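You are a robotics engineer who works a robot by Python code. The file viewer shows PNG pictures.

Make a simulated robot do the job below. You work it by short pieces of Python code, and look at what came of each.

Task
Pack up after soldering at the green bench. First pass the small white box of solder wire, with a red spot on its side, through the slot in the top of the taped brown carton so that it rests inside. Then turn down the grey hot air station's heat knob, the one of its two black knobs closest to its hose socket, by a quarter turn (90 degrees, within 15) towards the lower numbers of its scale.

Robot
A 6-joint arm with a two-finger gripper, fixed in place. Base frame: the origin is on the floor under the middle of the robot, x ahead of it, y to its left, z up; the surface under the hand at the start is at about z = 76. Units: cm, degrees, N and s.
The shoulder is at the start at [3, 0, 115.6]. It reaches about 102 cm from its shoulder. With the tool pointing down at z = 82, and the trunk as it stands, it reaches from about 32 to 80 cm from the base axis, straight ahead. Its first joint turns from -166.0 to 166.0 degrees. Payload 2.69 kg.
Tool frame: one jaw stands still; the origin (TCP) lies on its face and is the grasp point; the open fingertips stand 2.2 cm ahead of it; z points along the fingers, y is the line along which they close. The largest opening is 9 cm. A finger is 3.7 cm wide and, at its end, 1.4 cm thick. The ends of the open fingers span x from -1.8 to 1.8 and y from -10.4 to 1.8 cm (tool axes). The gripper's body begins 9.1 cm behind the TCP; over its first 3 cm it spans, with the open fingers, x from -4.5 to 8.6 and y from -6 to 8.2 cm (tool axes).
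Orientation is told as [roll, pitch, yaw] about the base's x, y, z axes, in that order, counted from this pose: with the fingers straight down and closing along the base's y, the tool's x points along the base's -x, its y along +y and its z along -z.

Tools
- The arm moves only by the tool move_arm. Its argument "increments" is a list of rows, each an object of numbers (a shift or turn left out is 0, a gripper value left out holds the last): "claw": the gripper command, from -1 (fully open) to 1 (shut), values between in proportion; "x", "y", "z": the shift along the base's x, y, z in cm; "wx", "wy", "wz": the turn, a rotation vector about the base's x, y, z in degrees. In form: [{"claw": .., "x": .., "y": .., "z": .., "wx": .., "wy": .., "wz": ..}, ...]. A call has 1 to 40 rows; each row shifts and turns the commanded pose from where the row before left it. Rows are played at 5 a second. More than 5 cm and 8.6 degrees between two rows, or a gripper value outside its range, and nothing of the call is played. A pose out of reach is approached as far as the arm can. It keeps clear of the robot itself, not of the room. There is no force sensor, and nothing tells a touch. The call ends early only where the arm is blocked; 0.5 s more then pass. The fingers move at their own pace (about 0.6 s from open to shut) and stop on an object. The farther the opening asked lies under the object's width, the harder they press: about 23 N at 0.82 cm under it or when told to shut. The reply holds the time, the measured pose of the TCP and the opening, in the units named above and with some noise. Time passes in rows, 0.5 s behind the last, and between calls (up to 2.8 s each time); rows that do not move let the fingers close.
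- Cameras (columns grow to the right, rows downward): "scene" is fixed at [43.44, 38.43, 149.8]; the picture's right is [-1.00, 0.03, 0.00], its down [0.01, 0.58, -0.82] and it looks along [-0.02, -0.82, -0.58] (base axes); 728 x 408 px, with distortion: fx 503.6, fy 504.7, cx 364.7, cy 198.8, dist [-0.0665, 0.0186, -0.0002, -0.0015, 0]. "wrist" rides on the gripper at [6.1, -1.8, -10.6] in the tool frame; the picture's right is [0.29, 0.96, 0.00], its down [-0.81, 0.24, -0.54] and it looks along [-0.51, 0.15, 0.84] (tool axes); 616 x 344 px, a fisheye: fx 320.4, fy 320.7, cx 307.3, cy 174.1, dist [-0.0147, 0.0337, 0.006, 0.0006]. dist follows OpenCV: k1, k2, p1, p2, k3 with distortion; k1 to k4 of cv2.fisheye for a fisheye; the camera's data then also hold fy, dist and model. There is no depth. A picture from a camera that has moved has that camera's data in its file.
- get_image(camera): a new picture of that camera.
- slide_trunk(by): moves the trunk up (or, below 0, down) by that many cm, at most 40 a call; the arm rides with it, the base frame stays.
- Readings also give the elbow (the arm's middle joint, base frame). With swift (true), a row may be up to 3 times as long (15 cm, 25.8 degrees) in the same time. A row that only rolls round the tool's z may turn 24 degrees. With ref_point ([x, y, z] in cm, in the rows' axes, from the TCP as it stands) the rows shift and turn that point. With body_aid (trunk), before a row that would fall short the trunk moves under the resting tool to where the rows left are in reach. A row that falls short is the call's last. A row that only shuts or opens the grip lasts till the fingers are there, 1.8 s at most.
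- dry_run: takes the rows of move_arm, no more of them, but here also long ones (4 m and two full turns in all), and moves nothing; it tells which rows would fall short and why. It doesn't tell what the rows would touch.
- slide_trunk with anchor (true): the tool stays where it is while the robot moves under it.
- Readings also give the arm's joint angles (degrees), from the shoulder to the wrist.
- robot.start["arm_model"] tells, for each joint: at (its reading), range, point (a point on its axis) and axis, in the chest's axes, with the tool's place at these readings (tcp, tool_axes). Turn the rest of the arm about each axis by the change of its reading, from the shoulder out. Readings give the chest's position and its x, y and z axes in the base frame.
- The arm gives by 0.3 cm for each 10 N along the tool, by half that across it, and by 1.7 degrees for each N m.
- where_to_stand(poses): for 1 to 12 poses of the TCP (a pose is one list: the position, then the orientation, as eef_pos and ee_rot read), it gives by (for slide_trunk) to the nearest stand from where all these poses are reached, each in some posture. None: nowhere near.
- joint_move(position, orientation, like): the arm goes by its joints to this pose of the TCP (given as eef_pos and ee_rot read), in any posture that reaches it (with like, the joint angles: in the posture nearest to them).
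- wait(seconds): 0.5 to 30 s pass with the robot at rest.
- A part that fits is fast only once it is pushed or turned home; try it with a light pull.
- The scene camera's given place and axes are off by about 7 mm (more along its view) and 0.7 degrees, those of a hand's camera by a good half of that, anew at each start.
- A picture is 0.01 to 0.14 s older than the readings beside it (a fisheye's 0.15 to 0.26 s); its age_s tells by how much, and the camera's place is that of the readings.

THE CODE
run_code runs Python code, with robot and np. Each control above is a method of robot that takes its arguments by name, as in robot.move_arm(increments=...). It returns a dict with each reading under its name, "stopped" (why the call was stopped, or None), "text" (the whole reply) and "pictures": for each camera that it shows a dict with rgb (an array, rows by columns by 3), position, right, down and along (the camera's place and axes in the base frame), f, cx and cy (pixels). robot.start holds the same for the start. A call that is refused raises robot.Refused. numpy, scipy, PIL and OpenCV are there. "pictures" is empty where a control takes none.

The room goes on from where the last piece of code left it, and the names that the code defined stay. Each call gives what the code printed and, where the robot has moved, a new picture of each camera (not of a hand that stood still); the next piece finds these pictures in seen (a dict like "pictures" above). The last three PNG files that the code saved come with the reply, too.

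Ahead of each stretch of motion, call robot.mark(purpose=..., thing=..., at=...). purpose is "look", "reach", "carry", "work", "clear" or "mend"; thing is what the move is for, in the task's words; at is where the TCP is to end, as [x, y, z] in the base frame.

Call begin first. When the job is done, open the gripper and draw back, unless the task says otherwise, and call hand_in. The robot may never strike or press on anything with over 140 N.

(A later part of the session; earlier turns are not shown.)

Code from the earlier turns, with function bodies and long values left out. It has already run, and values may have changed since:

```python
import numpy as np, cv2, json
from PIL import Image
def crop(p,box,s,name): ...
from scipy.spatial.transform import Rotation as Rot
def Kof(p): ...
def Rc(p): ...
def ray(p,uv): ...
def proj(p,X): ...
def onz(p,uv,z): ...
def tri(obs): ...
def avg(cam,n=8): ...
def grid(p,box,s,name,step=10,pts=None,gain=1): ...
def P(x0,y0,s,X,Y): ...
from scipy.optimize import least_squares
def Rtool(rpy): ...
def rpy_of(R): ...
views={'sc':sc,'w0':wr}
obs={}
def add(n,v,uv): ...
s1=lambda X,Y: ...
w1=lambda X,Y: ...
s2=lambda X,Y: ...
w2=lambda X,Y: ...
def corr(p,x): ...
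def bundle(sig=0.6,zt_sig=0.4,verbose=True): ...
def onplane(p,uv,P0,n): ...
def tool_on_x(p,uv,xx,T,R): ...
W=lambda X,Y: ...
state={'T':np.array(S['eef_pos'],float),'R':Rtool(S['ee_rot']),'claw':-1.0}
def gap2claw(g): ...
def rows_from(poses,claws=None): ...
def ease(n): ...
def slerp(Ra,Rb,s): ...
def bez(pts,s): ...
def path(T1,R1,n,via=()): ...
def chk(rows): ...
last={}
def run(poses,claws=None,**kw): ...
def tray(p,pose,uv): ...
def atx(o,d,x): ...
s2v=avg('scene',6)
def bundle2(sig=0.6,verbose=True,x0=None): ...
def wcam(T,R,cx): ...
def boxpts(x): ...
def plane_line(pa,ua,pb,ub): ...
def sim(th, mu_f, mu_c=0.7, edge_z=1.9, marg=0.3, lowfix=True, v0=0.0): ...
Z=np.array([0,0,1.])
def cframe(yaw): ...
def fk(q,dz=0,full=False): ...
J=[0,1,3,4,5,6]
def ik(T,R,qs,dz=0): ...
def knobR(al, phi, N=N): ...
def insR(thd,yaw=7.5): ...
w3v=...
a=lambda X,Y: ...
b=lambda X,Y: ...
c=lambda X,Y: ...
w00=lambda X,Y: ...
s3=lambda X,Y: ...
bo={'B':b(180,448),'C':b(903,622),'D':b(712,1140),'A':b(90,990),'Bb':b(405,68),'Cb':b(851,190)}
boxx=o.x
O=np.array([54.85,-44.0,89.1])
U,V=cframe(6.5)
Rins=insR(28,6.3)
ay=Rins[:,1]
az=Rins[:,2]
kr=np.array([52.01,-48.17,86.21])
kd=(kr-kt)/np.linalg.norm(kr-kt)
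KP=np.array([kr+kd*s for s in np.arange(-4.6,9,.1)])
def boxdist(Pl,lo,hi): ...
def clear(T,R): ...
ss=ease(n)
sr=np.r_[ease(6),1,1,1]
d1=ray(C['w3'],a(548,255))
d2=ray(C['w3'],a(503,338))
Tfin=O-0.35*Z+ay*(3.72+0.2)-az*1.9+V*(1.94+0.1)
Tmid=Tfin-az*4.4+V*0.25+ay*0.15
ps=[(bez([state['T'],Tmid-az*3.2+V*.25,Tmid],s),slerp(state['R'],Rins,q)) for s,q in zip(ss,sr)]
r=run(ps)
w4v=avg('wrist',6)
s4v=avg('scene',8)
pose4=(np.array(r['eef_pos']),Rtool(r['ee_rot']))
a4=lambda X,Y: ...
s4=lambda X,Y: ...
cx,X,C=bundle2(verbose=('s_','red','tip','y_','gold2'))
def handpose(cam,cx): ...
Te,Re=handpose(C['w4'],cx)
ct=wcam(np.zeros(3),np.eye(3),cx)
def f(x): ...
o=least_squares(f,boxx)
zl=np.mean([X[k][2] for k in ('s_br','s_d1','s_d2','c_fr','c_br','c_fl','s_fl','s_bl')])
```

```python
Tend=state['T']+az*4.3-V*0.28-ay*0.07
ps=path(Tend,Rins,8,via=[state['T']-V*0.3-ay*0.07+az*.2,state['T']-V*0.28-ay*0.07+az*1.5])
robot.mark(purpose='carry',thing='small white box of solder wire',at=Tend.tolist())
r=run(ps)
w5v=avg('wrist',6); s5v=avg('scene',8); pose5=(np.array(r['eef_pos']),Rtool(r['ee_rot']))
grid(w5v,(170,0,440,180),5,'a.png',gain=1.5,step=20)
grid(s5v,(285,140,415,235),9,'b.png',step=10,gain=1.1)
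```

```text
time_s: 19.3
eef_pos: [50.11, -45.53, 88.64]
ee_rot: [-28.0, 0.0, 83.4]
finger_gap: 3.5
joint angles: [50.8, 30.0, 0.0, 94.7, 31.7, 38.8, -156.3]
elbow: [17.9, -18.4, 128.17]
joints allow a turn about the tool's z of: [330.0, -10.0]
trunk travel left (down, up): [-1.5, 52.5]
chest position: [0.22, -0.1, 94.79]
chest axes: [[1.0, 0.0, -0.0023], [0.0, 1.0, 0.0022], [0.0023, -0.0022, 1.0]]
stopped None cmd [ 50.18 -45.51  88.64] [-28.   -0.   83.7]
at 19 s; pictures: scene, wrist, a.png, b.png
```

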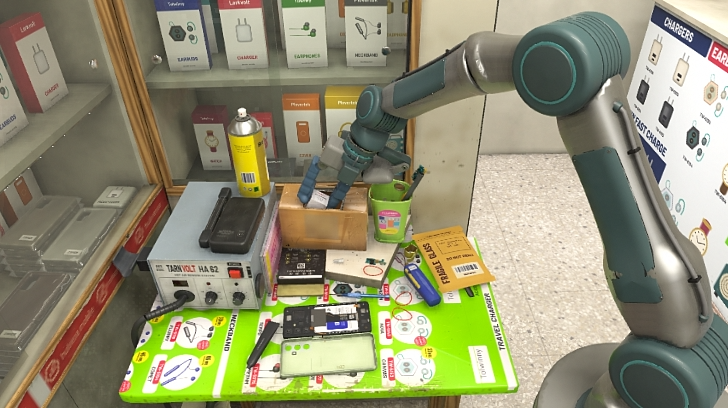

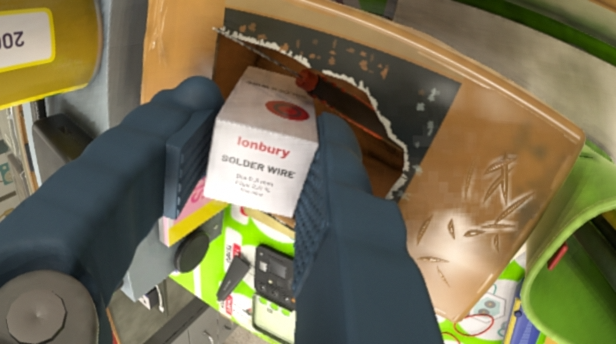

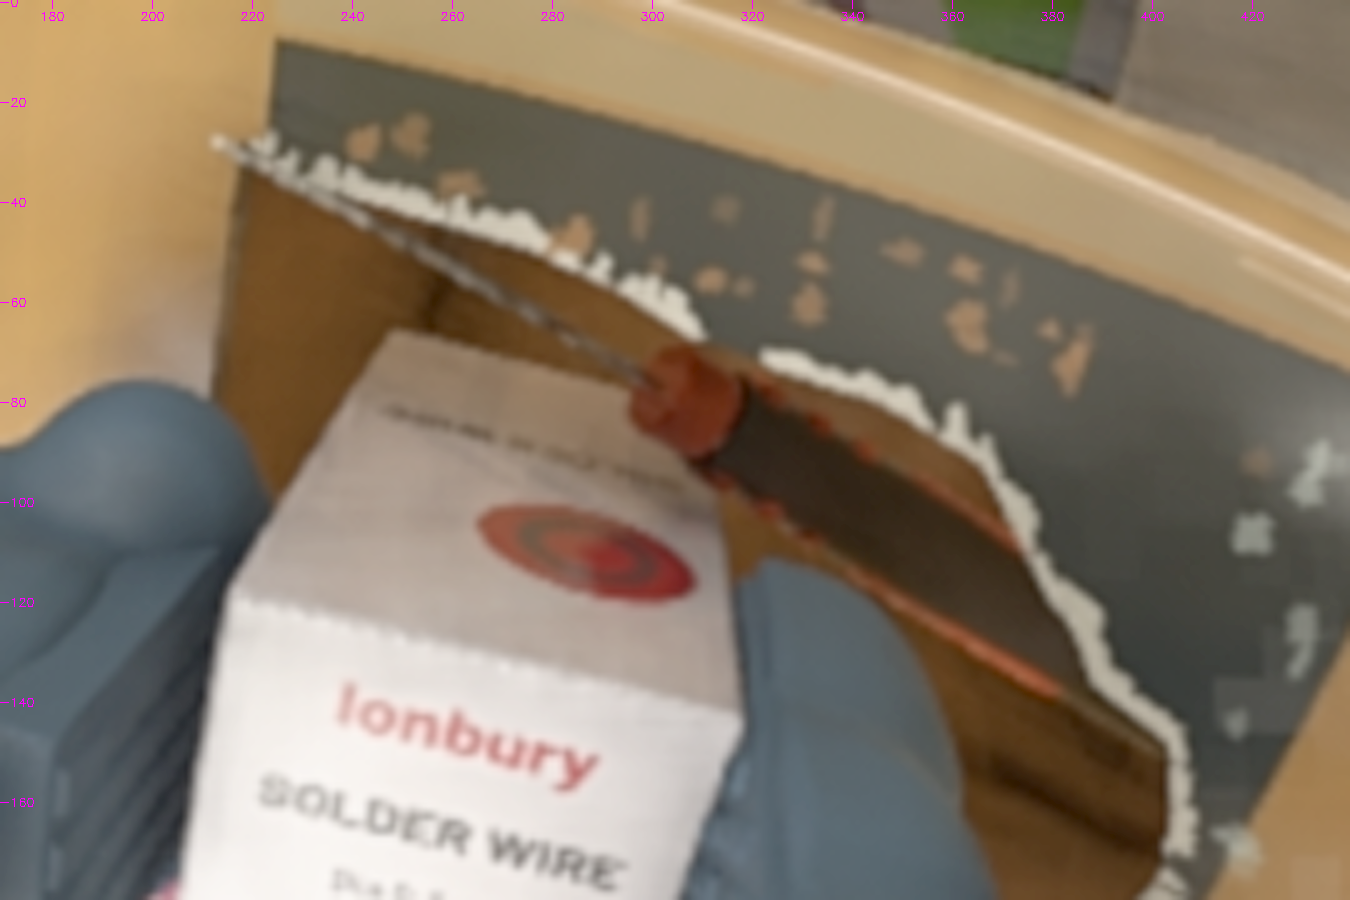

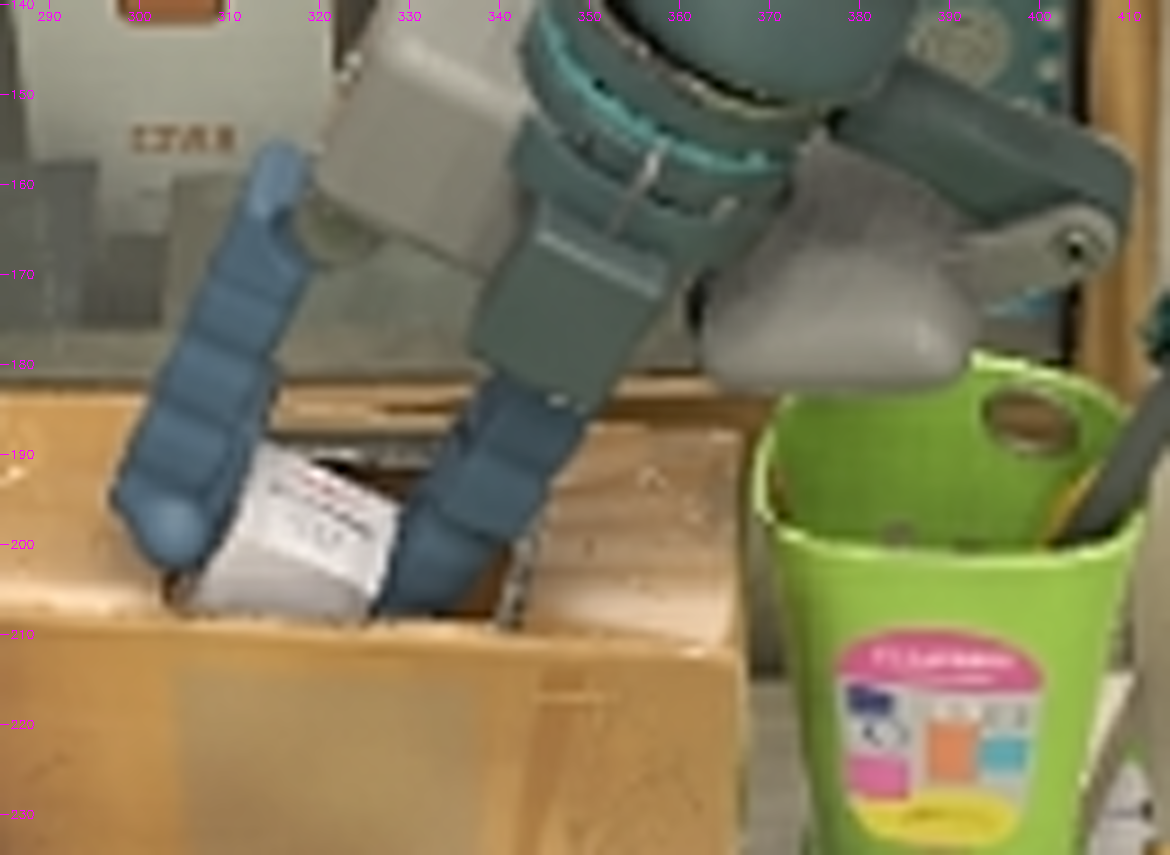

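```python
robot.mark(purpose='clear',thing='small white box of solder wire',at=Tend.tolist())
r=run([(state['T'],state['R'])],[gap2claw(5.5)])
w6v=avg('wrist',6); s6v=avg('scene',8); pose6=(np.array(r['eef_pos']),Rtool(r['ee_rot']))
grid(w6v,(130,0,440,260),4,'a.png',gain=1.5,step=20)
grid(s6v,(285,140,415,235),9,'b.png',step=10,gain=1.1)
```

```text
time_s: 19.9
eef_pos: [50.1, -45.52, 88.66]
ee_rot: [-27.9, -0.1, 83.4]
finger_gap: 5.5
joint angles: [50.8, 30.0, 0.0, 94.6, 31.6, 38.9, -156.2]
elbow: [17.9, -18.4, 128.17]
joints allow a turn about the tool's z of: [330.0, -10.0]
trunk travel left (down, up): [-1.5, 52.5]
chest position: [0.21, -0.1, 94.79]
chest axes: [[1.0, 0.0, -0.0022], [0.0, 1.0, 0.0022], [0.0022, -0.0022, 1.0]]
stopped None cmd [ 50.18 -45.51  88.64] [-28.   -0.   83.7]
at 20 s; pictures: scene, wrist, a.png, b.png
```

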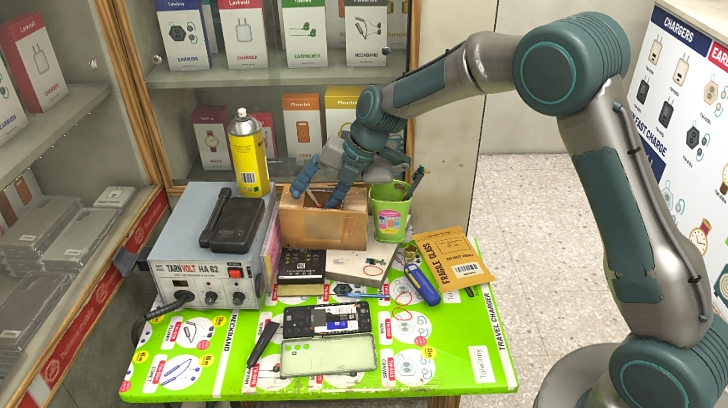

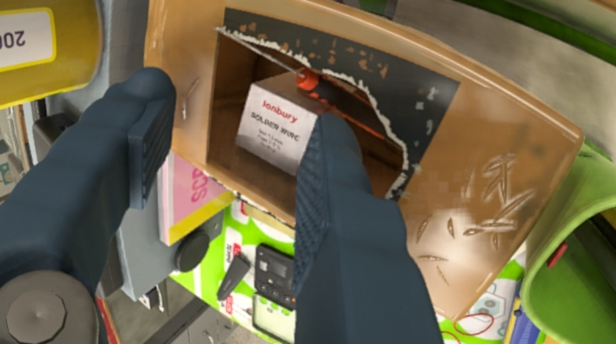

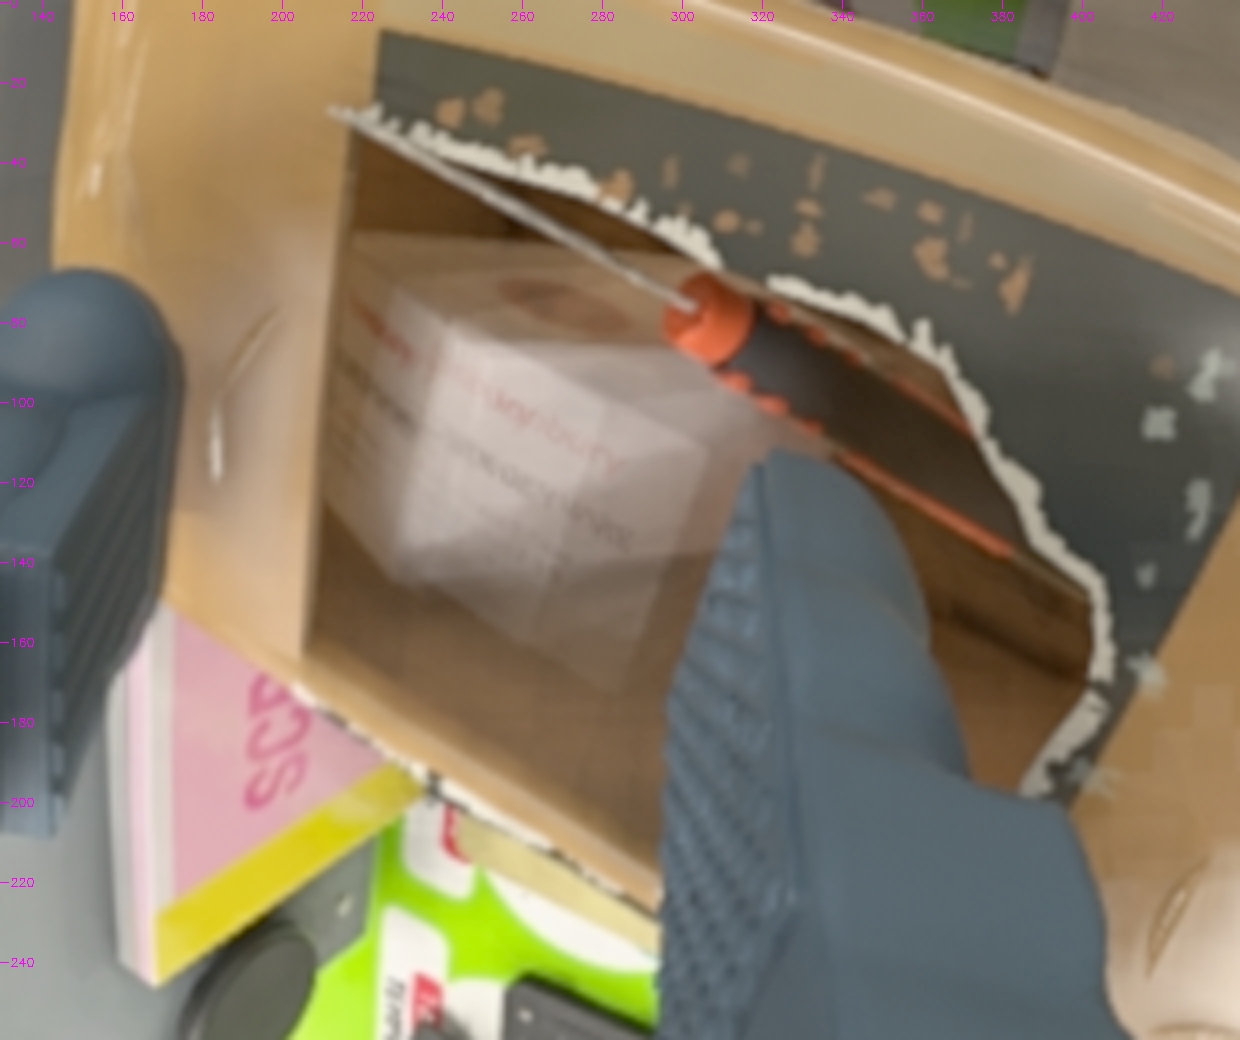

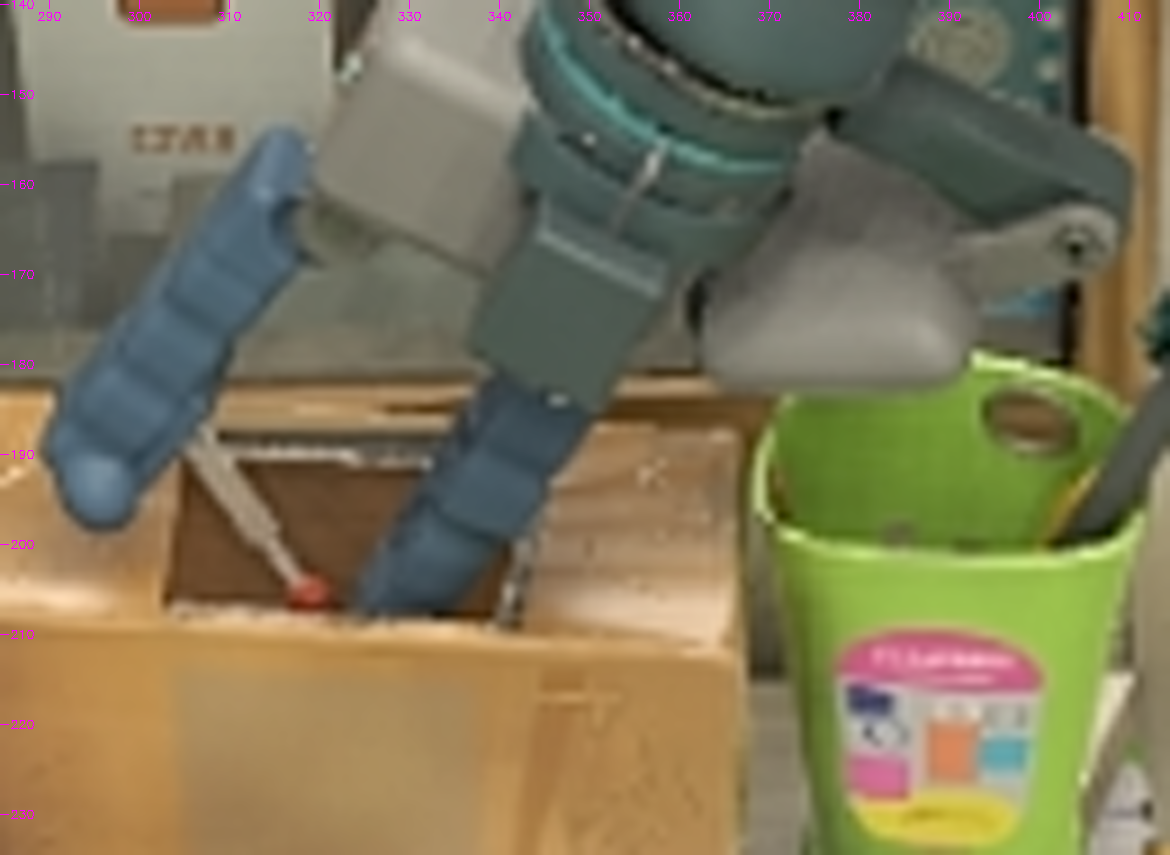

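```python
w6v=avg('wrist',5)
grid(w6v,(130,0,440,260),4,'a.png',gain=1.5,step=20)
print(w6v['age_s'])
s6v=avg('scene',12)
grid(s6v,(190,275,255,315),18,'b.png',step=10,gain=1.3)
```

```text
0.24
at 20 s; pictures: a.png, b.png
```

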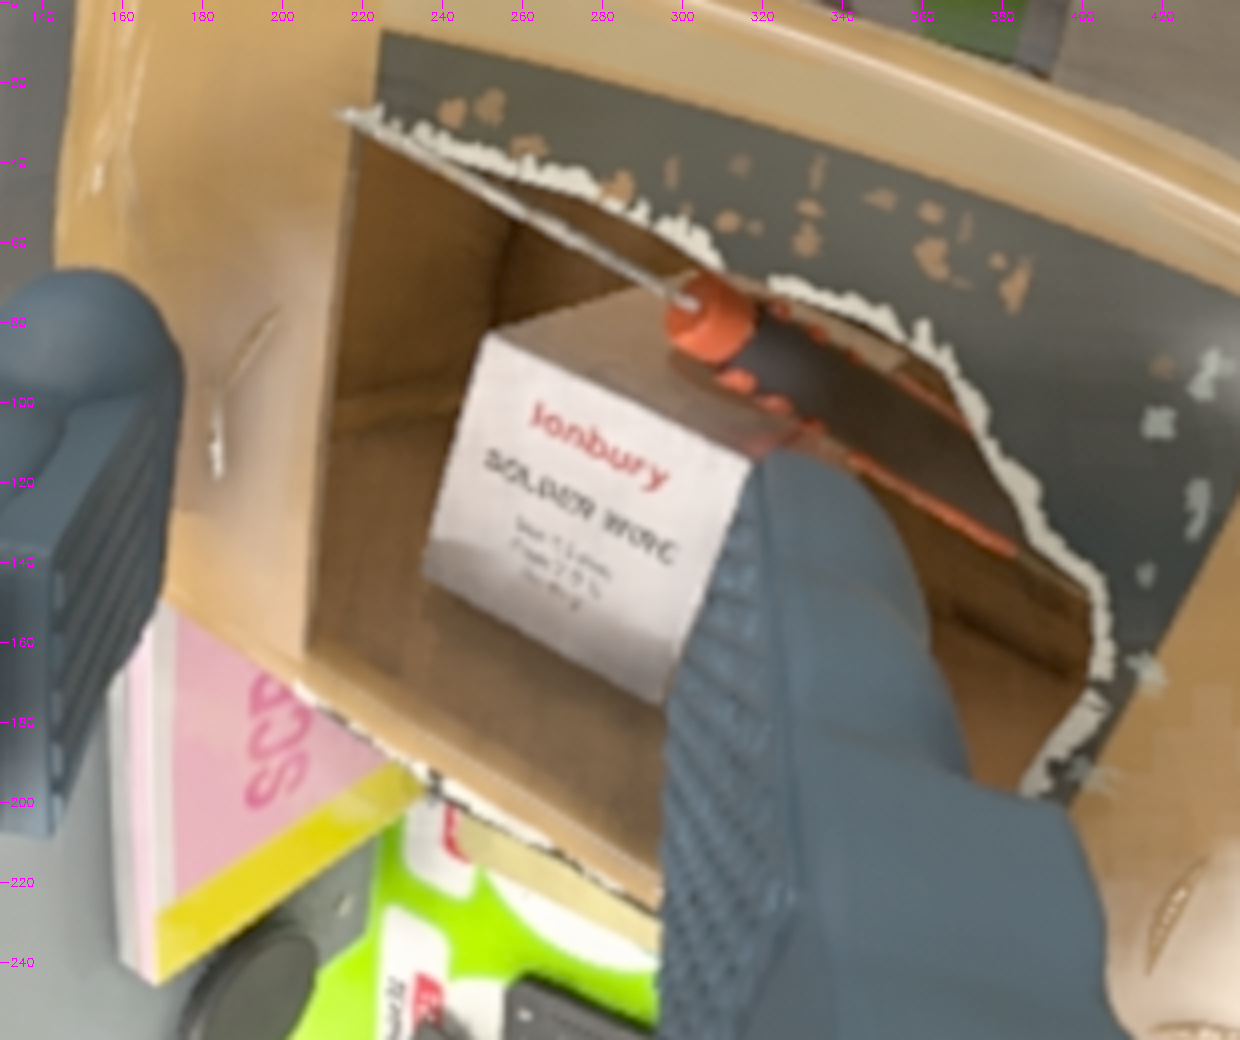

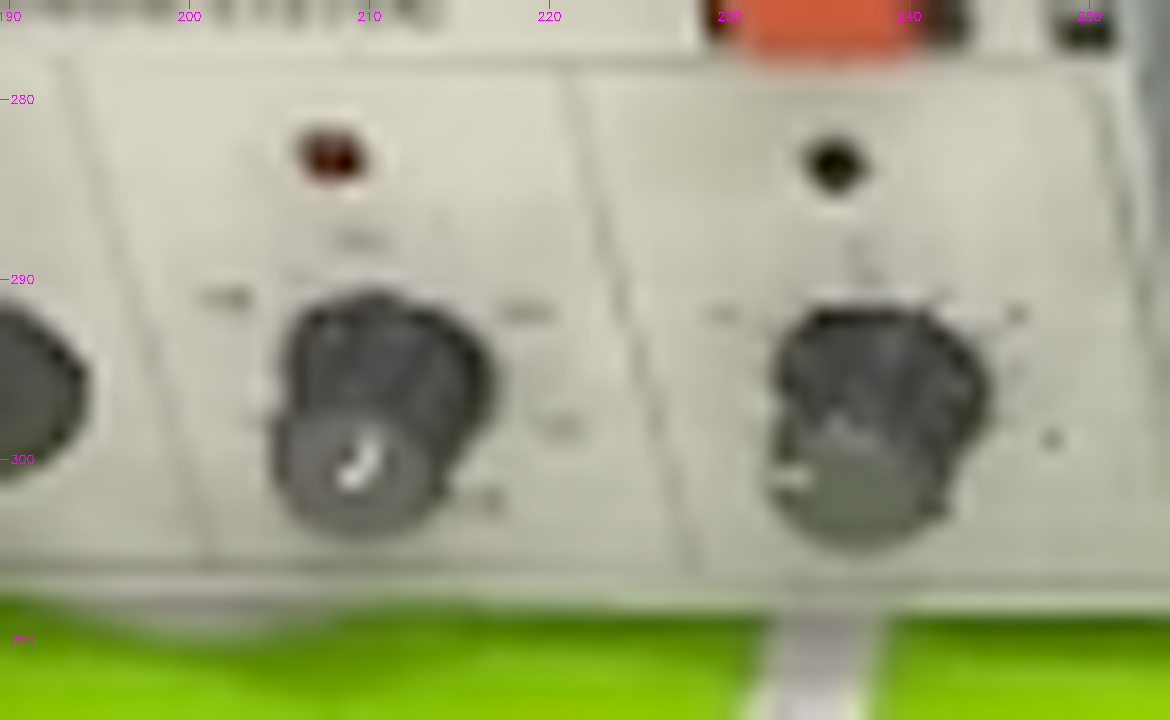

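```python
ct=wcam(np.zeros(3),np.eye(3),cx); scc=C['sc']
# box top inside the carton
T6=Te+(Tend-Tmid); c6=wcam(T6,Re,cx); a6=lambda X,Y:P(130,0,4,X,Y)
for z in (85.5,86,86.5): 
    q=[onz(c6,a6(*u),z) for u in [(487,335),(752,460),(660,705),(422,574)]]; print(z,[np.linalg.norm(q[i]-q[(i+1)%4]).round(2) for i in range(4)],np.mean(q,0))
# ball of the moving jaw: outline in the wrist picture (opening 3.5) and in the scene picture
out=[b(0,155),b(60,146),b(120,160),b(170,190),b(205,232),b(226,280)]+[W(425,206),W(445,190)]
D=ray(ct,out); n_=np.linalg.lstsq(D,np.ones(len(D)),rcond=None)[0]; ang=np.arccos(1/np.linalg.norm(n_)); n_/=np.linalg.norm(n_)
for rad in (.85,.95,1.05,1.15): print(rad,ct['position']+n_*rad/np.sin(ang))
for xx in (-1.2,-.9,-.6,0): print(xx,tool_on_x(scc,s4(362,565),xx,Te,Re))
print('r',np.linalg.norm(ray(scc,s4(303,570))-ray(scc,s4(418,570)))/2*np.linalg.norm(Te+[4,0,2]-scc['position']))
grid(w6v,(100,50,400,300),4,'a.png',gain=2.0,step=20)
grid(s2v,(395,300,435,345),22,'b.png',gain=1.5)
```

```text
85.5 [np.float64(3.9), np.float64(3.57), np.float64(3.96), np.float64(3.64)] [ 53.74 -45.02  85.5 ]
86 [np.float64(3.75), np.float64(3.43), np.float64(3.81), np.float64(3.5)] [ 53.46 -45.25  86.  ]
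86.5 [np.float64(3.6), np.float64(3.29), np.float64(3.66), np.float64(3.36)] [ 53.18 -45.49  86.5 ]
0.85 [ 1.92 -4.22 -0.9 ]
0.95 [ 1.43 -4.5   0.22]
1.05 [ 0.94 -4.79  1.33]
1.15 [ 0.45 -5.07  2.45]
-1.2 [-1.2  -4.62  0.43]
-0.9 [-0.9  -4.58  0.64]
-0.6 [-0.6  -4.54  0.85]
0 [ 0.   -4.47  1.27]
r 0.8759831967690584
at 20 s; pictures: a.png, b.png
```

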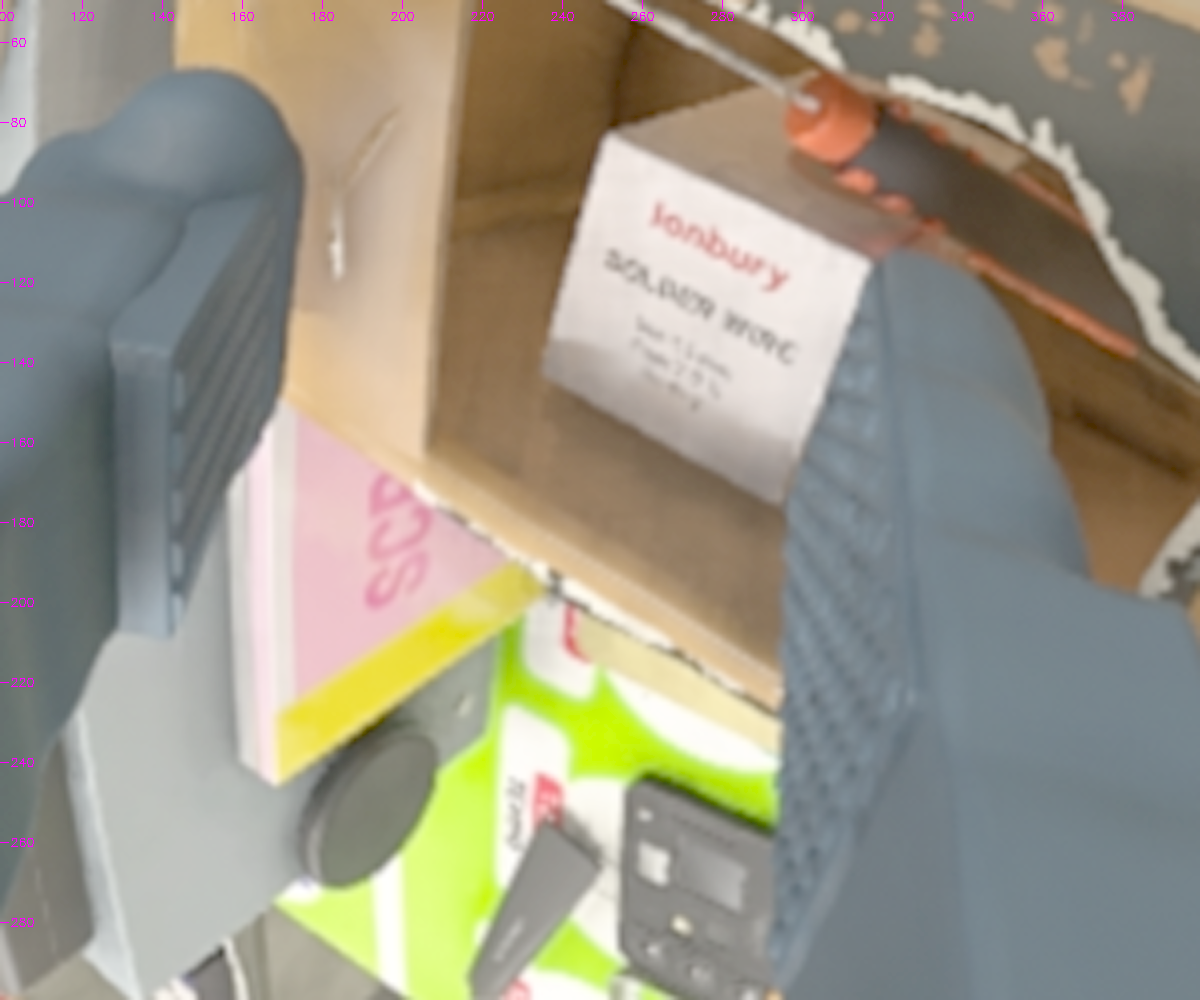

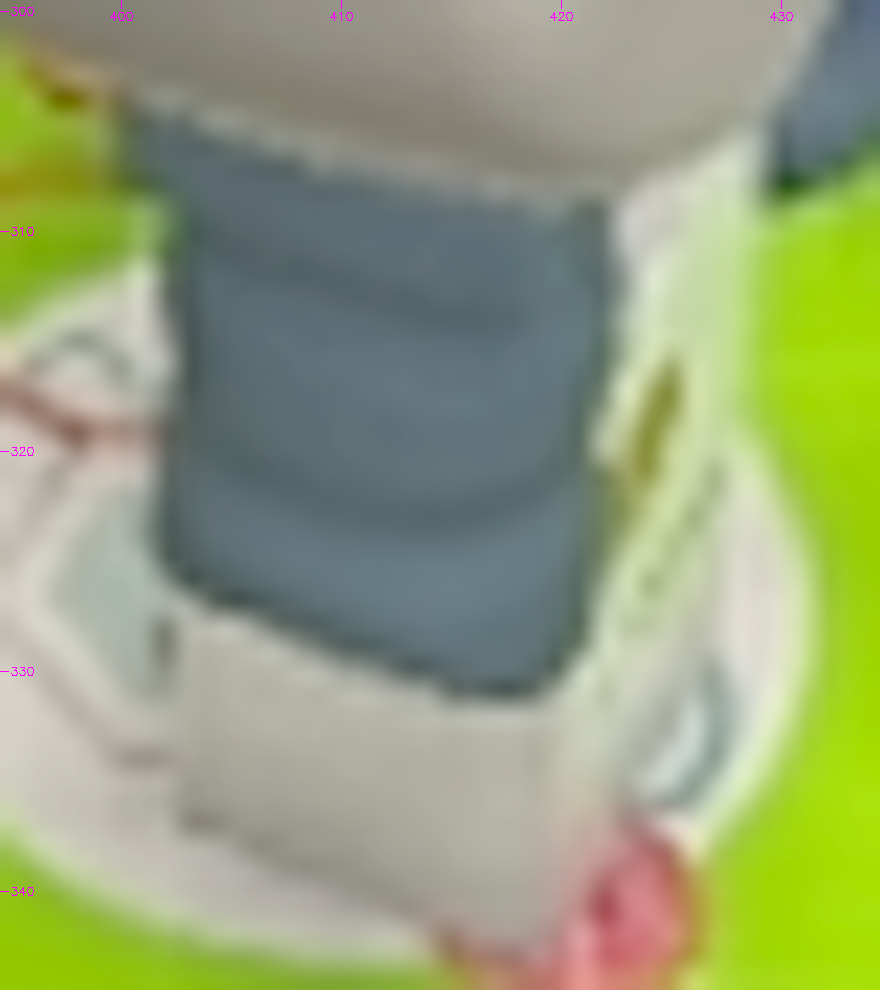

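```python
pl=onz(scc,(163.5,307),76.6); pr=onz(scc,(258,309),76.6); e=(pl-pr)/np.linalg.norm(pl-pr); N=np.cross(Z,e)
K=onplane(scc,(211,295.7),pl,N); print(pl,pr,N,K)
print('hose',[onz(scc,uv,z) for uv,z in [((183,299),80),((176,305),79.6),((160,311),79.3),((146,317),79)]])
print('left counter',[onz(scc,uv,z) for z in (84,88) for uv in [(160,186),(100,262),(0,385)]])
def gridpts(xs,ys,zs): return np.array([(x,y,z) for x in xs for y in ys for z in zs],float)
def handparts(ftip=1.9):
    H={}
    H['fix']=np.r_[gridpts([-1.85,0,1.85],[0,1.75],np.arange(-9,0.1,1)),gridpts([-1.85,1.85],[0,1.3],[ftip-.5]),gridpts([-1.5,0,1.5],[0,.6],[ftip])]
    sp=np.array([(np.cos(a)*np.cos(b),np.sin(a)*np.cos(b),np.sin(b)) for a in np.linspace(0,6.28,24) for b in np.linspace(-1.57,1.57,13)])*.98
    H['ball']=np.r_[sp+[1.25,-2.85,.3],sp+[-1.25,-2.85,.3]]
    H['mov']=np.array([(x,-4.7+(-7.3+4.7)*s+dy,-.3-10*s) for x in(-1.85,1.85) for s in np.linspace(0,1,8) for dy in (0,2)])
    H['blk']=gridpts([-4.5],[-1.6,1.3],[-13,-9.1]); H['motor']=gridpts([-2.2,2.2],[-6],[-16.5,-9.1])
    H['hous']=np.r_[gridpts([-4.5,4.5],[3,8.2],[-13.5,-11]),gridpts([-4.5,4.5],[4,6],[-9.1]),gridpts([-1.5,1.5],[9.8],[-19,-14])]
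    H['cam']=gridpts([5,8.8],[-3.8,0],[-13.3,-9.1])
    H['wrist']=np.array([(r*np.cos(a),r*np.sin(a),z) for a in np.linspace(0,6.28,16) for r,z in((4,-12),(4.5,-18),(7,-23.8))])
    return H
HP=handparts()
def kR(al,be,phi,N=N):
    R=knobR(al,phi,N); rad=R[:,0]*np.cos(np.radians(al))-R[:,2]*np.sin(np.radians(al))
    return Rot.from_rotvec(-np.radians(be)*rad).as_matrix()@R
def kpose(al,be,phi,K=K,N=N,dball=1.1,xb=1.05,D=1.85):
    R=kR(al,be,phi,N); ey=knobR(al,phi,N)[:,1]
    return K+N*dball-ey*(D/2+.98)-R@np.array([xb,-2.85,.3]),R
for al in (25,35,45):
  for be in (0,8,14):
    T_,R_=kpose(al,be,0); print('al',al,'be',be,'panel gap',{k:(((T_+v@R_.T)-K)@N).min().round(2) for k,v in HP.items() if k in('fix','ball','cam','hous')})
  q=np.array([3,56,0,87,-99,66,20.])
  for phi in (70,60,50,20,-20,-30,-40):
    T_,R_=kpose(al,10,phi); q_,e_=ik(T_,R_,q,-20.8)
    if e_<.05:q=q_
    lo={k:(T_+v@R_.T)[:,2].min()-76.25 for k,v in HP.items()}; k=min(lo,key=lo.get)
    print('   ',phi,k,round(lo[k],1),'hous',round(lo['hous'],1),'mov',round(lo['mov'],1),q_.round(0),round(e_,2))
```

```text
[ 81.93 -29.05  76.6 ] [ 63.35 -28.1   76.6 ] [ 0.05  1.   -0.  ] [ 71.85 -28.53  80.04]
hose [array([ 77.01, -27.85,  80.  ]), array([ 78.13, -26.73,  79.6 ]), array([ 80.89, -25.58,  79.3 ]), array([ 83.24, -24.44,  79.  ])]
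left counter [array([ 90.25, -60.23,  84.  ]), array([ 94.14, -34.15,  84.  ]), array([98.88, -6.76, 84.  ]), array([ 87.42, -54.23,  88.  ]), array([ 91.07, -29.74,  88.  ]), array([95.52, -4.02, 88.  ])]
al 25 be 0 panel gap {'fix': np.float64(-0.54), 'ball': np.float64(0.04), 'hous': np.float64(8.16), 'cam': np.float64(6.34)}
al 25 be 8 panel gap {'fix': np.float64(-0.13), 'ball': np.float64(0.04), 'hous': np.float64(9.05), 'cam': np.float64(6.16)}
al 25 be 14 panel gap {'fix': np.float64(0.2), 'ball': np.float64(0.04), 'hous': np.float64(9.61), 'cam': np.float64(5.96)}
    70 hous -2.7 hous -2.7 mov 4.9 [  4.  58.   0.  84. -97.  63.  36.] 0.0
    60 hous -2.2 hous -2.2 mov 4.4 [  4.  58.   0.  82. -91.  62.  22.] 0.0
    50 hous -1.6 hous -1.6 mov 3.8 [  4.  58.   0.  79. -84.  63.   7.] 0.0
    20 fix 0.1 hous 1.1 mov 2.3 [  4.  63.   0.  65. -69.  73. -33.] 0.0
    -20 ball 0.1 hous 3.8 mov 0.2 [  4.  77.   0.  37. -65.  96. -82.] 0.0
    -30 mov -0.3 hous 4.3 mov -0.3 [  4.  84.   0.  26. -67. 102. -96.] 0.0
    -40 mov -0.6 hous 4.7 mov -0.6 [   4.   91.    0.   12.  -72.  108. -112.] 0.44
al 35 be 0 panel gap {'fix': np.float64(-0.47), 'ball': np.float64(0.01), 'hous': np.float64(6.82), 'cam': np.float64(4.35)}
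al 35 be 8 panel gap {'fix': np.float64(-0.06), 'ball': np.float64(0.01), 'hous': np.float64(7.72), 'cam': np.float64(4.19)}
al 35 be 14 panel gap {'fix': np.float64(0.27), 'ball': np.float64(0.02), 'hous': np.float64(8.31), 'cam': np.float64(4.03)}
    70 hous -2.0 hous -2.0 mov 5.1 [   6.   53.    0.   93. -109.   55.   45.] 0.0
    60 hous -1.1 hous -1.1 mov 4.6 [  6.  53.   0.  90. -99.  52.  29.] 0.0
    50 hous -0.2 hous -0.2 mov 4.1 [  6.  53.   0.  87. -89.  52.  11.] 0.0
    20 fix 0.3 hous 2.9 mov 2.6 [  6.  58.   0.  70. -64.  64. -36.] 0.0
    -20 ball 0.3 hous 5.6 mov 0.5 [  5.  77.   0.  32. -56.  97. -86.] 0.0
    -30 mov -0.0 hous 6.0 mov -0.0 [   5.   88.    0.   12.  -60.  107. -103.] 0.58
    -40 mov -0.4 hous 6.3 mov -0.4 [   5.   89.    0.   12.  -63.  110. -111.] 1.96
al 45 be 0 panel gap {'fix': np.float64(-0.35), 'ball': np.float64(-0.02), 'hous': np.float64(5.31), 'cam': np.float64(2.27)}
al 45 be 8 panel gap {'fix': np.float64(0.06), 'ball': np.float64(-0.02), 'hous': np.float64(6.22), 'cam': np.float64(2.12)}
al 45 be 14 panel gap {'fix': np.float64(0.38), 'ball': np.float64(-0.02), 'hous': np.float64(6.84), 'cam': np.float64(2.0)}
    70 hous -1.3 hous -1.3 mov 5.3 [   9.   50.    0.  100. -124.   49.   55.] 0.0
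    60 hous -0.2 hous -0.2 mov 4.9 [   9.   49.    0.   97. -112.   43.   37.] 0.0
    50 fix 0.5 hous 1.1 mov 4.4 [  9.  48.   0.  93. -96.  41.  16.] 0.0
    20 fix 0.5 hous 4.6 mov 3.0 [  8.  53.   0.  74. -57.  54. -41.] 0.0
    -20 ball 0.5 hous 7.4 mov 0.8 [  7.  79.   0.  23. -47.  99. -91.] 0.0
    -30 mov 0.3 hous 7.6 mov 0.3 [   7.   86.    0.   12.  -51.  108. -103.] 1.63
    -40 mov -0.1 hous 7.8 mov -0.1 [   7.   87.    0.   12.  -54.  112. -110.] 3.42
at 20 s; pictures: none, as the robot has not moved
```

```python
def dense(x0,x1,y0,y1,z0,z1,st=.5):
    f=lambda a,b:np.linspace(a,b,max(2,int(abs(b-a)/st)+1)); return gridpts(f(x0,x1),f(y0,y1),f(z0,z1))
sph=np.array([(np.cos(a)*np.cos(b),np.sin(a)*np.cos(b),np.sin(b)) for a in np.linspace(0,6.28,24) for b in np.linspace(-1.57,1.57,13)])
HG=np.array([0,-4.85,-9.0])
def jaw(Pm,gap): return HG+(Pm-HG)@Rot.from_rotvec([np.radians((gap-3.5)*6.65),0,0]).as_matrix().T
def handparts(gap=1.85,ftip=1.9):
    H={}
    H['fix']=np.r_[dense(-1.85,1.85,0,1.75,-9,.4),dense(-1.8,1.8,0,1.3,.4,ftip-.5),dense(-1.5,1.5,0,.7,ftip-.5,ftip)]
    H['ball']=jaw(np.r_[sph*.98+[1.25,-4.6,.5],sph*.98+[-1.25,-4.6,.5]],gap)
    H['mov']=jaw(np.r_[dense(-1.85,1.85,-6.3,-4.3,-4,.1),dense(-1.85,1.85,-7,-4.6,-10,-4)],gap)
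    H['blk']=dense(-4.5,0,-1.6,1.3,-13,-9.1,1); H['motor']=dense(-2.2,2.2,-6,-1,-16.5,-9.1,1)
    H['hous']=np.r_[dense(-4.5,4.5,3,8.2,-13.5,-11,1),dense(-4.5,4.5,4,6.5,-11,-9.1,1),gridpts([-1.5,1.5],[9.8],[-19,-14])]
    H['cam']=sph*2.1+[6.7,-2,-11.4]
    H['wrist']=np.array([(r*np.cos(a),r*np.sin(a),z) for a in np.linspace(0,6.28,16) for r,z in((4,-12),(4.5,-18),(7,-23.8))])
    return H
FL=np.diag([-1.,-1,1])
def fpose(al,be,phi,K,N,dball=1.1,xb=-1.15,D=1.85):
    R=knobR(al,phi,N); rad=R[:,0]*np.cos(np.radians(al))-R[:,2]*np.sin(np.radians(al)); ey=-R[:,1]
    R=Rot.from_rotvec(np.radians(be)*rad).as_matrix()@R@FL
    bc=jaw(np.array([[xb,-4.6,.5]]),D)[0]
    return K+N*dball-ey*(D/2+.98)-R@bc,R
def seg(Pw,a,b):
    a=np.array(a,float);b=np.array(b,float);t=np.clip((Pw-a)@(b-a)/((b-a)@(b-a)),0,1);return np.linalg.norm(Pw-a-t[:,None]*(b-a),axis=1)
def scene_clear(T,R,H,K,N):
    E=np.cross(N,Z); out={}
    for k,v in H.items():
        Pw=T+v@R.T; L=np.c_[(Pw-K)@E,(Pw-K)@N,Pw[:,2]-K[2]]
        pan=boxdist(L,[-8.6,-26,-4],[10.2,0,9.0]); ins=pan==0; pan[ins]=L[ins,1]
        dd={'bench':Pw[:,2]-76.25-np.where(Pw[:,0]<63.5,1.1,0),'panel':pan,'switch':boxdist(L,[-6.9,0,5],[-4.2,1,7.5]),'knob2':seg(L,(-5.2,0,0),(-5.2,.8,0))-1.15,
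            'hose':np.minimum.reduce([seg(L,(5.2,0,0),(5.4,1.3,-.1)),seg(L,(5.4,1.3,-.1),(6.3,2.3,-.4)),seg(L,(6.3,2.3,-.4),(11.5,4.7,-1))])-.65,
            'flange':np.hypot(np.maximum(np.hypot(L[:,0]-5.2,L[:,2])-1.9,0),np.maximum(L[:,1]-.5,0)),'stuff':boxdist(Pw,[62,-54,89],[75,-30,91.5])}
        for o_,d_ in dd.items():
            if o_ not in out or d_.min()<out[o_][0]: out[o_]=(round(float(d_.min()),2),k)
    return out
H1=handparts()
for al in (50,57,63):
  for be in (3,8):
    T_,R_=fpose(al,be,0,K,N); print('al',al,'be',be,'panel gap',{k:float((((T_+v@R_.T)-K)@N).min().round(2)) for k,v in H1.items() if k in('fix','ball','blk')})
    q=np.array([9,50,0,100,56,-49,55.])
    for phi in (68,60,52,20,-22,-30,-38):
        T_,R_=fpose(al,be,phi,K,N); q_,e_=ik(T_,R_,q,-20.8)
        if e_<.05:q=q_
        c_=scene_clear(T_,R_,H1,K,N); print('   ',phi,q_[J].round(0),round(e_,2),{k:v for k,v in c_.items() if v[0]<1.5 and k!='panel'})
```

```text
al 50 be 3 panel gap {'fix': -0.06, 'ball': 0.05, 'blk': 4.62}
    68 [ 11.  50. 103.  42. -53.  55.] 0.0 {'bench': (-0.84, 'mov'), 'flange': (1.15, 'fix')}
    60 [ 11.  48. 101.  49. -46.  43.] 0.0 {'bench': (-0.42, 'mov'), 'knob2': (1.25, 'mov'), 'flange': (1.03, 'fix')}
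    52 [ 10.  47.  99.  59. -40.  29.] 0.0 {'bench': (-0.34, 'mov'), 'knob2': (0.97, 'mov'), 'flange': (0.98, 'fix')}
    20 [ 10.  50.  81. 116. -42. -46.] 0.0 {'bench': (0.68, 'ball'), 'knob2': (-0.0, 'mov'), 'flange': (0.94, 'fix')}
    -22 [   8.   73.   32.  138.  -90. -101.] 0.0 {'bench': (0.44, 'fix'), 'knob2': (0.9, 'mov'), 'flange': (0.8, 'fix')}
    -30 [   8.   84.   12.  136. -102. -112.] 0.77 {'bench': (0.35, 'fix'), 'knob2': (1.19, 'mov'), 'flange': (0.91, 'fix')}
    -38 [   8.   85.   12.  134. -106. -117.] 2.42 {'bench': (0.32, 'fix'), 'knob2': (1.31, 'ball'), 'flange': (1.09, 'fix')}
al 50 be 8 panel gap {'fix': 0.19, 'ball': 0.05, 'blk': 4.7}
    68 [ 11.  51. 104.  39. -57.  54.] 0.0 {'bench': (-1.55, 'mov'), 'knob2': (1.49, 'mov'), 'flange': (1.34, 'fix')}
    60 [ 11.  49. 102.  45. -50.  43.] 0.0 {'bench': (-0.71, 'mov'), 'knob2': (1.2, 'mov'), 'flange': (1.23, 'fix')}
    52 [ 10.  47. 100.  53. -43.  31.] 0.0 {'bench': (-0.49, 'mov'), 'knob2': (0.88, 'mov'), 'flange': (1.14, 'fix')}
    20 [ 10.  49.  84. 111. -39. -44.] 0.0 {'bench': (0.63, 'ball'), 'knob2': (-0.12, 'mov'), 'flange': (0.97, 'fix')}
    -22 [   8.   69.   41.  139.  -83. -102.] 0.0 {'bench': (0.51, 'fix'), 'knob2': (0.76, 'mov'), 'flange': (0.99, 'fix')}
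    -30 [   8.   79.   21.  138.  -97. -113.] 0.0 {'bench': (0.43, 'fix'), 'knob2': (1.06, 'mov'), 'flange': (1.17, 'fix')}
    -38 [   8.   84.   12.  136. -104. -121.] 1.49 {'bench': (0.42, 'fix'), 'knob2': (1.2, 'ball'), 'flange': (1.35, 'fix')}
al 57 be 3 panel gap {'fix': 0.07, 'ball': 0.04, 'blk': 3.46}
    68 [ 13.  48. 106.  31. -50.  61.] 0.0 {'bench': (-0.88, 'mov'), 'knob2': (1.06, 'mov'), 'flange': (1.29, 'fix')}
    60 [ 13.  46. 104.  38. -41.  50.] 0.0 {'bench': (-0.28, 'mov'), 'knob2': (0.85, 'mov'), 'flange': (1.15, 'fix')}
    52 [ 13.  45. 101.  50. -33.  35.] 0.0 {'bench': (-0.16, 'mov'), 'knob2': (0.58, 'mov'), 'flange': (1.07, 'fix')}
    20 [ 12.  48.  81. 126. -37. -55.] 0.0 {'bench': (0.89, 'ball'), 'knob2': (-0.11, 'mov'), 'flange': (0.92, 'fix')}
    -22 [  10.   79.   18.  145.  -97. -107.] 0.0 {'bench': (0.62, 'fix'), 'knob2': (0.99, 'mov'), 'flange': (0.76, 'fix')}
    -30 [  10.   83.   12.  142. -104. -113.] 1.81 {'bench': (0.54, 'fix'), 'knob2': (1.35, 'mov'), 'flange': (0.88, 'fix')}
    -38 [   9.   84.   12.  140. -107. -117.] 3.62 {'bench': (0.49, 'fix'), 'hose': (1.4, 'fix'), 'flange': (0.97, 'fix')}
al 57 be 8 panel gap {'fix': 0.32, 'ball': 0.04, 'blk': 3.54}
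    68 [ 13.  49. 106.  29. -53.  59.] 0.0 {'bench': (-1.61, 'mov'), 'knob2': (1.05, 'mov'), 'flange': (1.44, 'fix')}
    60 [ 13.  47. 105.  34. -44.  50.] 0.0 {'bench': (-0.45, 'mov'), 'knob2': (0.8, 'mov'), 'flange': (1.3, 'fix')}
    52 [ 13.  45. 103.  44. -36.  37.] 0.0 {'bench': (-0.33, 'mov'), 'knob2': (0.48, 'mov'), 'flange': (1.22, 'fix')}
    20 [ 12.  47.  84. 121. -34. -55.] 0.0 {'bench': (0.84, 'ball'), 'knob2': (-0.18, 'mov'), 'flange': (0.94, 'fix')}
    -22 [  10.   72.   32.  146.  -89. -107.] 0.0 {'bench': (0.67, 'fix'), 'switch': (1.38, 'mov'), 'knob2': (0.89, 'mov'), 'flange': (1.0, 'fix')}
    -30 [  10.   82.   12.  143. -102. -117.] 0.95 {'bench': (0.64, 'fix'), 'knob2': (1.23, 'mov'), 'flange': (1.14, 'fix')}
    -38 [   9.   83.   12.  141. -106. -121.] 2.82 {'bench': (0.62, 'fix'), 'knob2': (1.42, 'ball'), 'flange': (1.31, 'fix')}
al 63 be 3 panel gap {'fix': 0.16, 'ball': 0.03, 'blk': 2.43}
    68 [ 16.  46. 107.  20. -47.  68.] 0.0 {'bench': (-0.74, 'mov'), 'knob2': (0.66, 'mov'), 'flange': (1.36, 'fix')}
    60 [ 16.  44. 105.  27. -37.  58.] 0.0 {'bench': (-0.14, 'mov'), 'knob2': (0.45, 'mov'), 'flange': (1.21, 'fix')}
    52 [ 15.  43. 102.  39. -27.  43.] 0.0 {'bench': (0.0, 'mov'), 'knob2': (0.24, 'mov'), 'flange': (1.14, 'fix')}
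    20 [ 13.  47.  81. 137. -34. -66.] 0.0 {'bench': (1.1, 'ball'), 'knob2': (-0.16, 'mov'), 'flange': (0.92, 'fix')}
    -22 [  11.   81.   12.  150. -101. -109.] 0.67 {'bench': (0.77, 'fix'), 'switch': (1.39, 'mov'), 'knob2': (1.07, 'mov'), 'flange': (0.73, 'fix')}
    -30 [  11.   82.   12.  147. -105. -113.] 2.7 {'bench': (0.72, 'fix'), 'knob2': (1.46, 'mov'), 'flange': (0.78, 'fix')}
    -38 [  11.   83.   12.  145. -109. -117.] 4.63 {'bench': (0.67, 'fix'), 'hose': (1.26, 'fix'), 'flange': (0.89, 'fix')}
al 63 be 8 panel gap {'fix': 0.41, 'ball': 0.04, 'blk': 2.53}
    68 [ 16.  47. 108.  19. -50.  65.] 0.0 {'bench': (-1.27, 'mov'), 'knob2': (0.65, 'mov')}
    60 [ 16.  45. 106.  24. -40.  56.] 0.0 {'bench': (-0.34, 'mov'), 'knob2': (0.39, 'mov'), 'flange': (1.33, 'fix')}
    52 [ 15.  43. 104.  34. -30.  44.] 0.0 {'bench': (-0.17, 'mov'), 'knob2': (0.13, 'mov'), 'flange': (1.22, 'fix')}
    20 [ 14.  46.  84. 133. -31. -67.] 0.0 {'bench': (1.03, 'ball'), 'knob2': (-0.19, 'mov'), 'flange': (0.9, 'fix')}
    -22 [  11.   78.   18.  151.  -97. -112.] 0.0 {'bench': (0.83, 'fix'), 'switch': (1.12, 'mov'), 'knob2': (0.97, 'mov'), 'flange': (1.0, 'fix')}
    -30 [  11.   82.   12.  148. -104. -117.] 1.96 {'bench': (0.83, 'fix'), 'knob2': (1.37, 'mov'), 'flange': (1.1, 'fix')}
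    -38 [  11.   82.   12.  146. -108. -121.] 3.93 {'bench': (0.8, 'fix'), 'hose': (1.49, 'fix'), 'flange': (1.21, 'fix')}
at 20 s; pictures: none, as the robot has not moved
```

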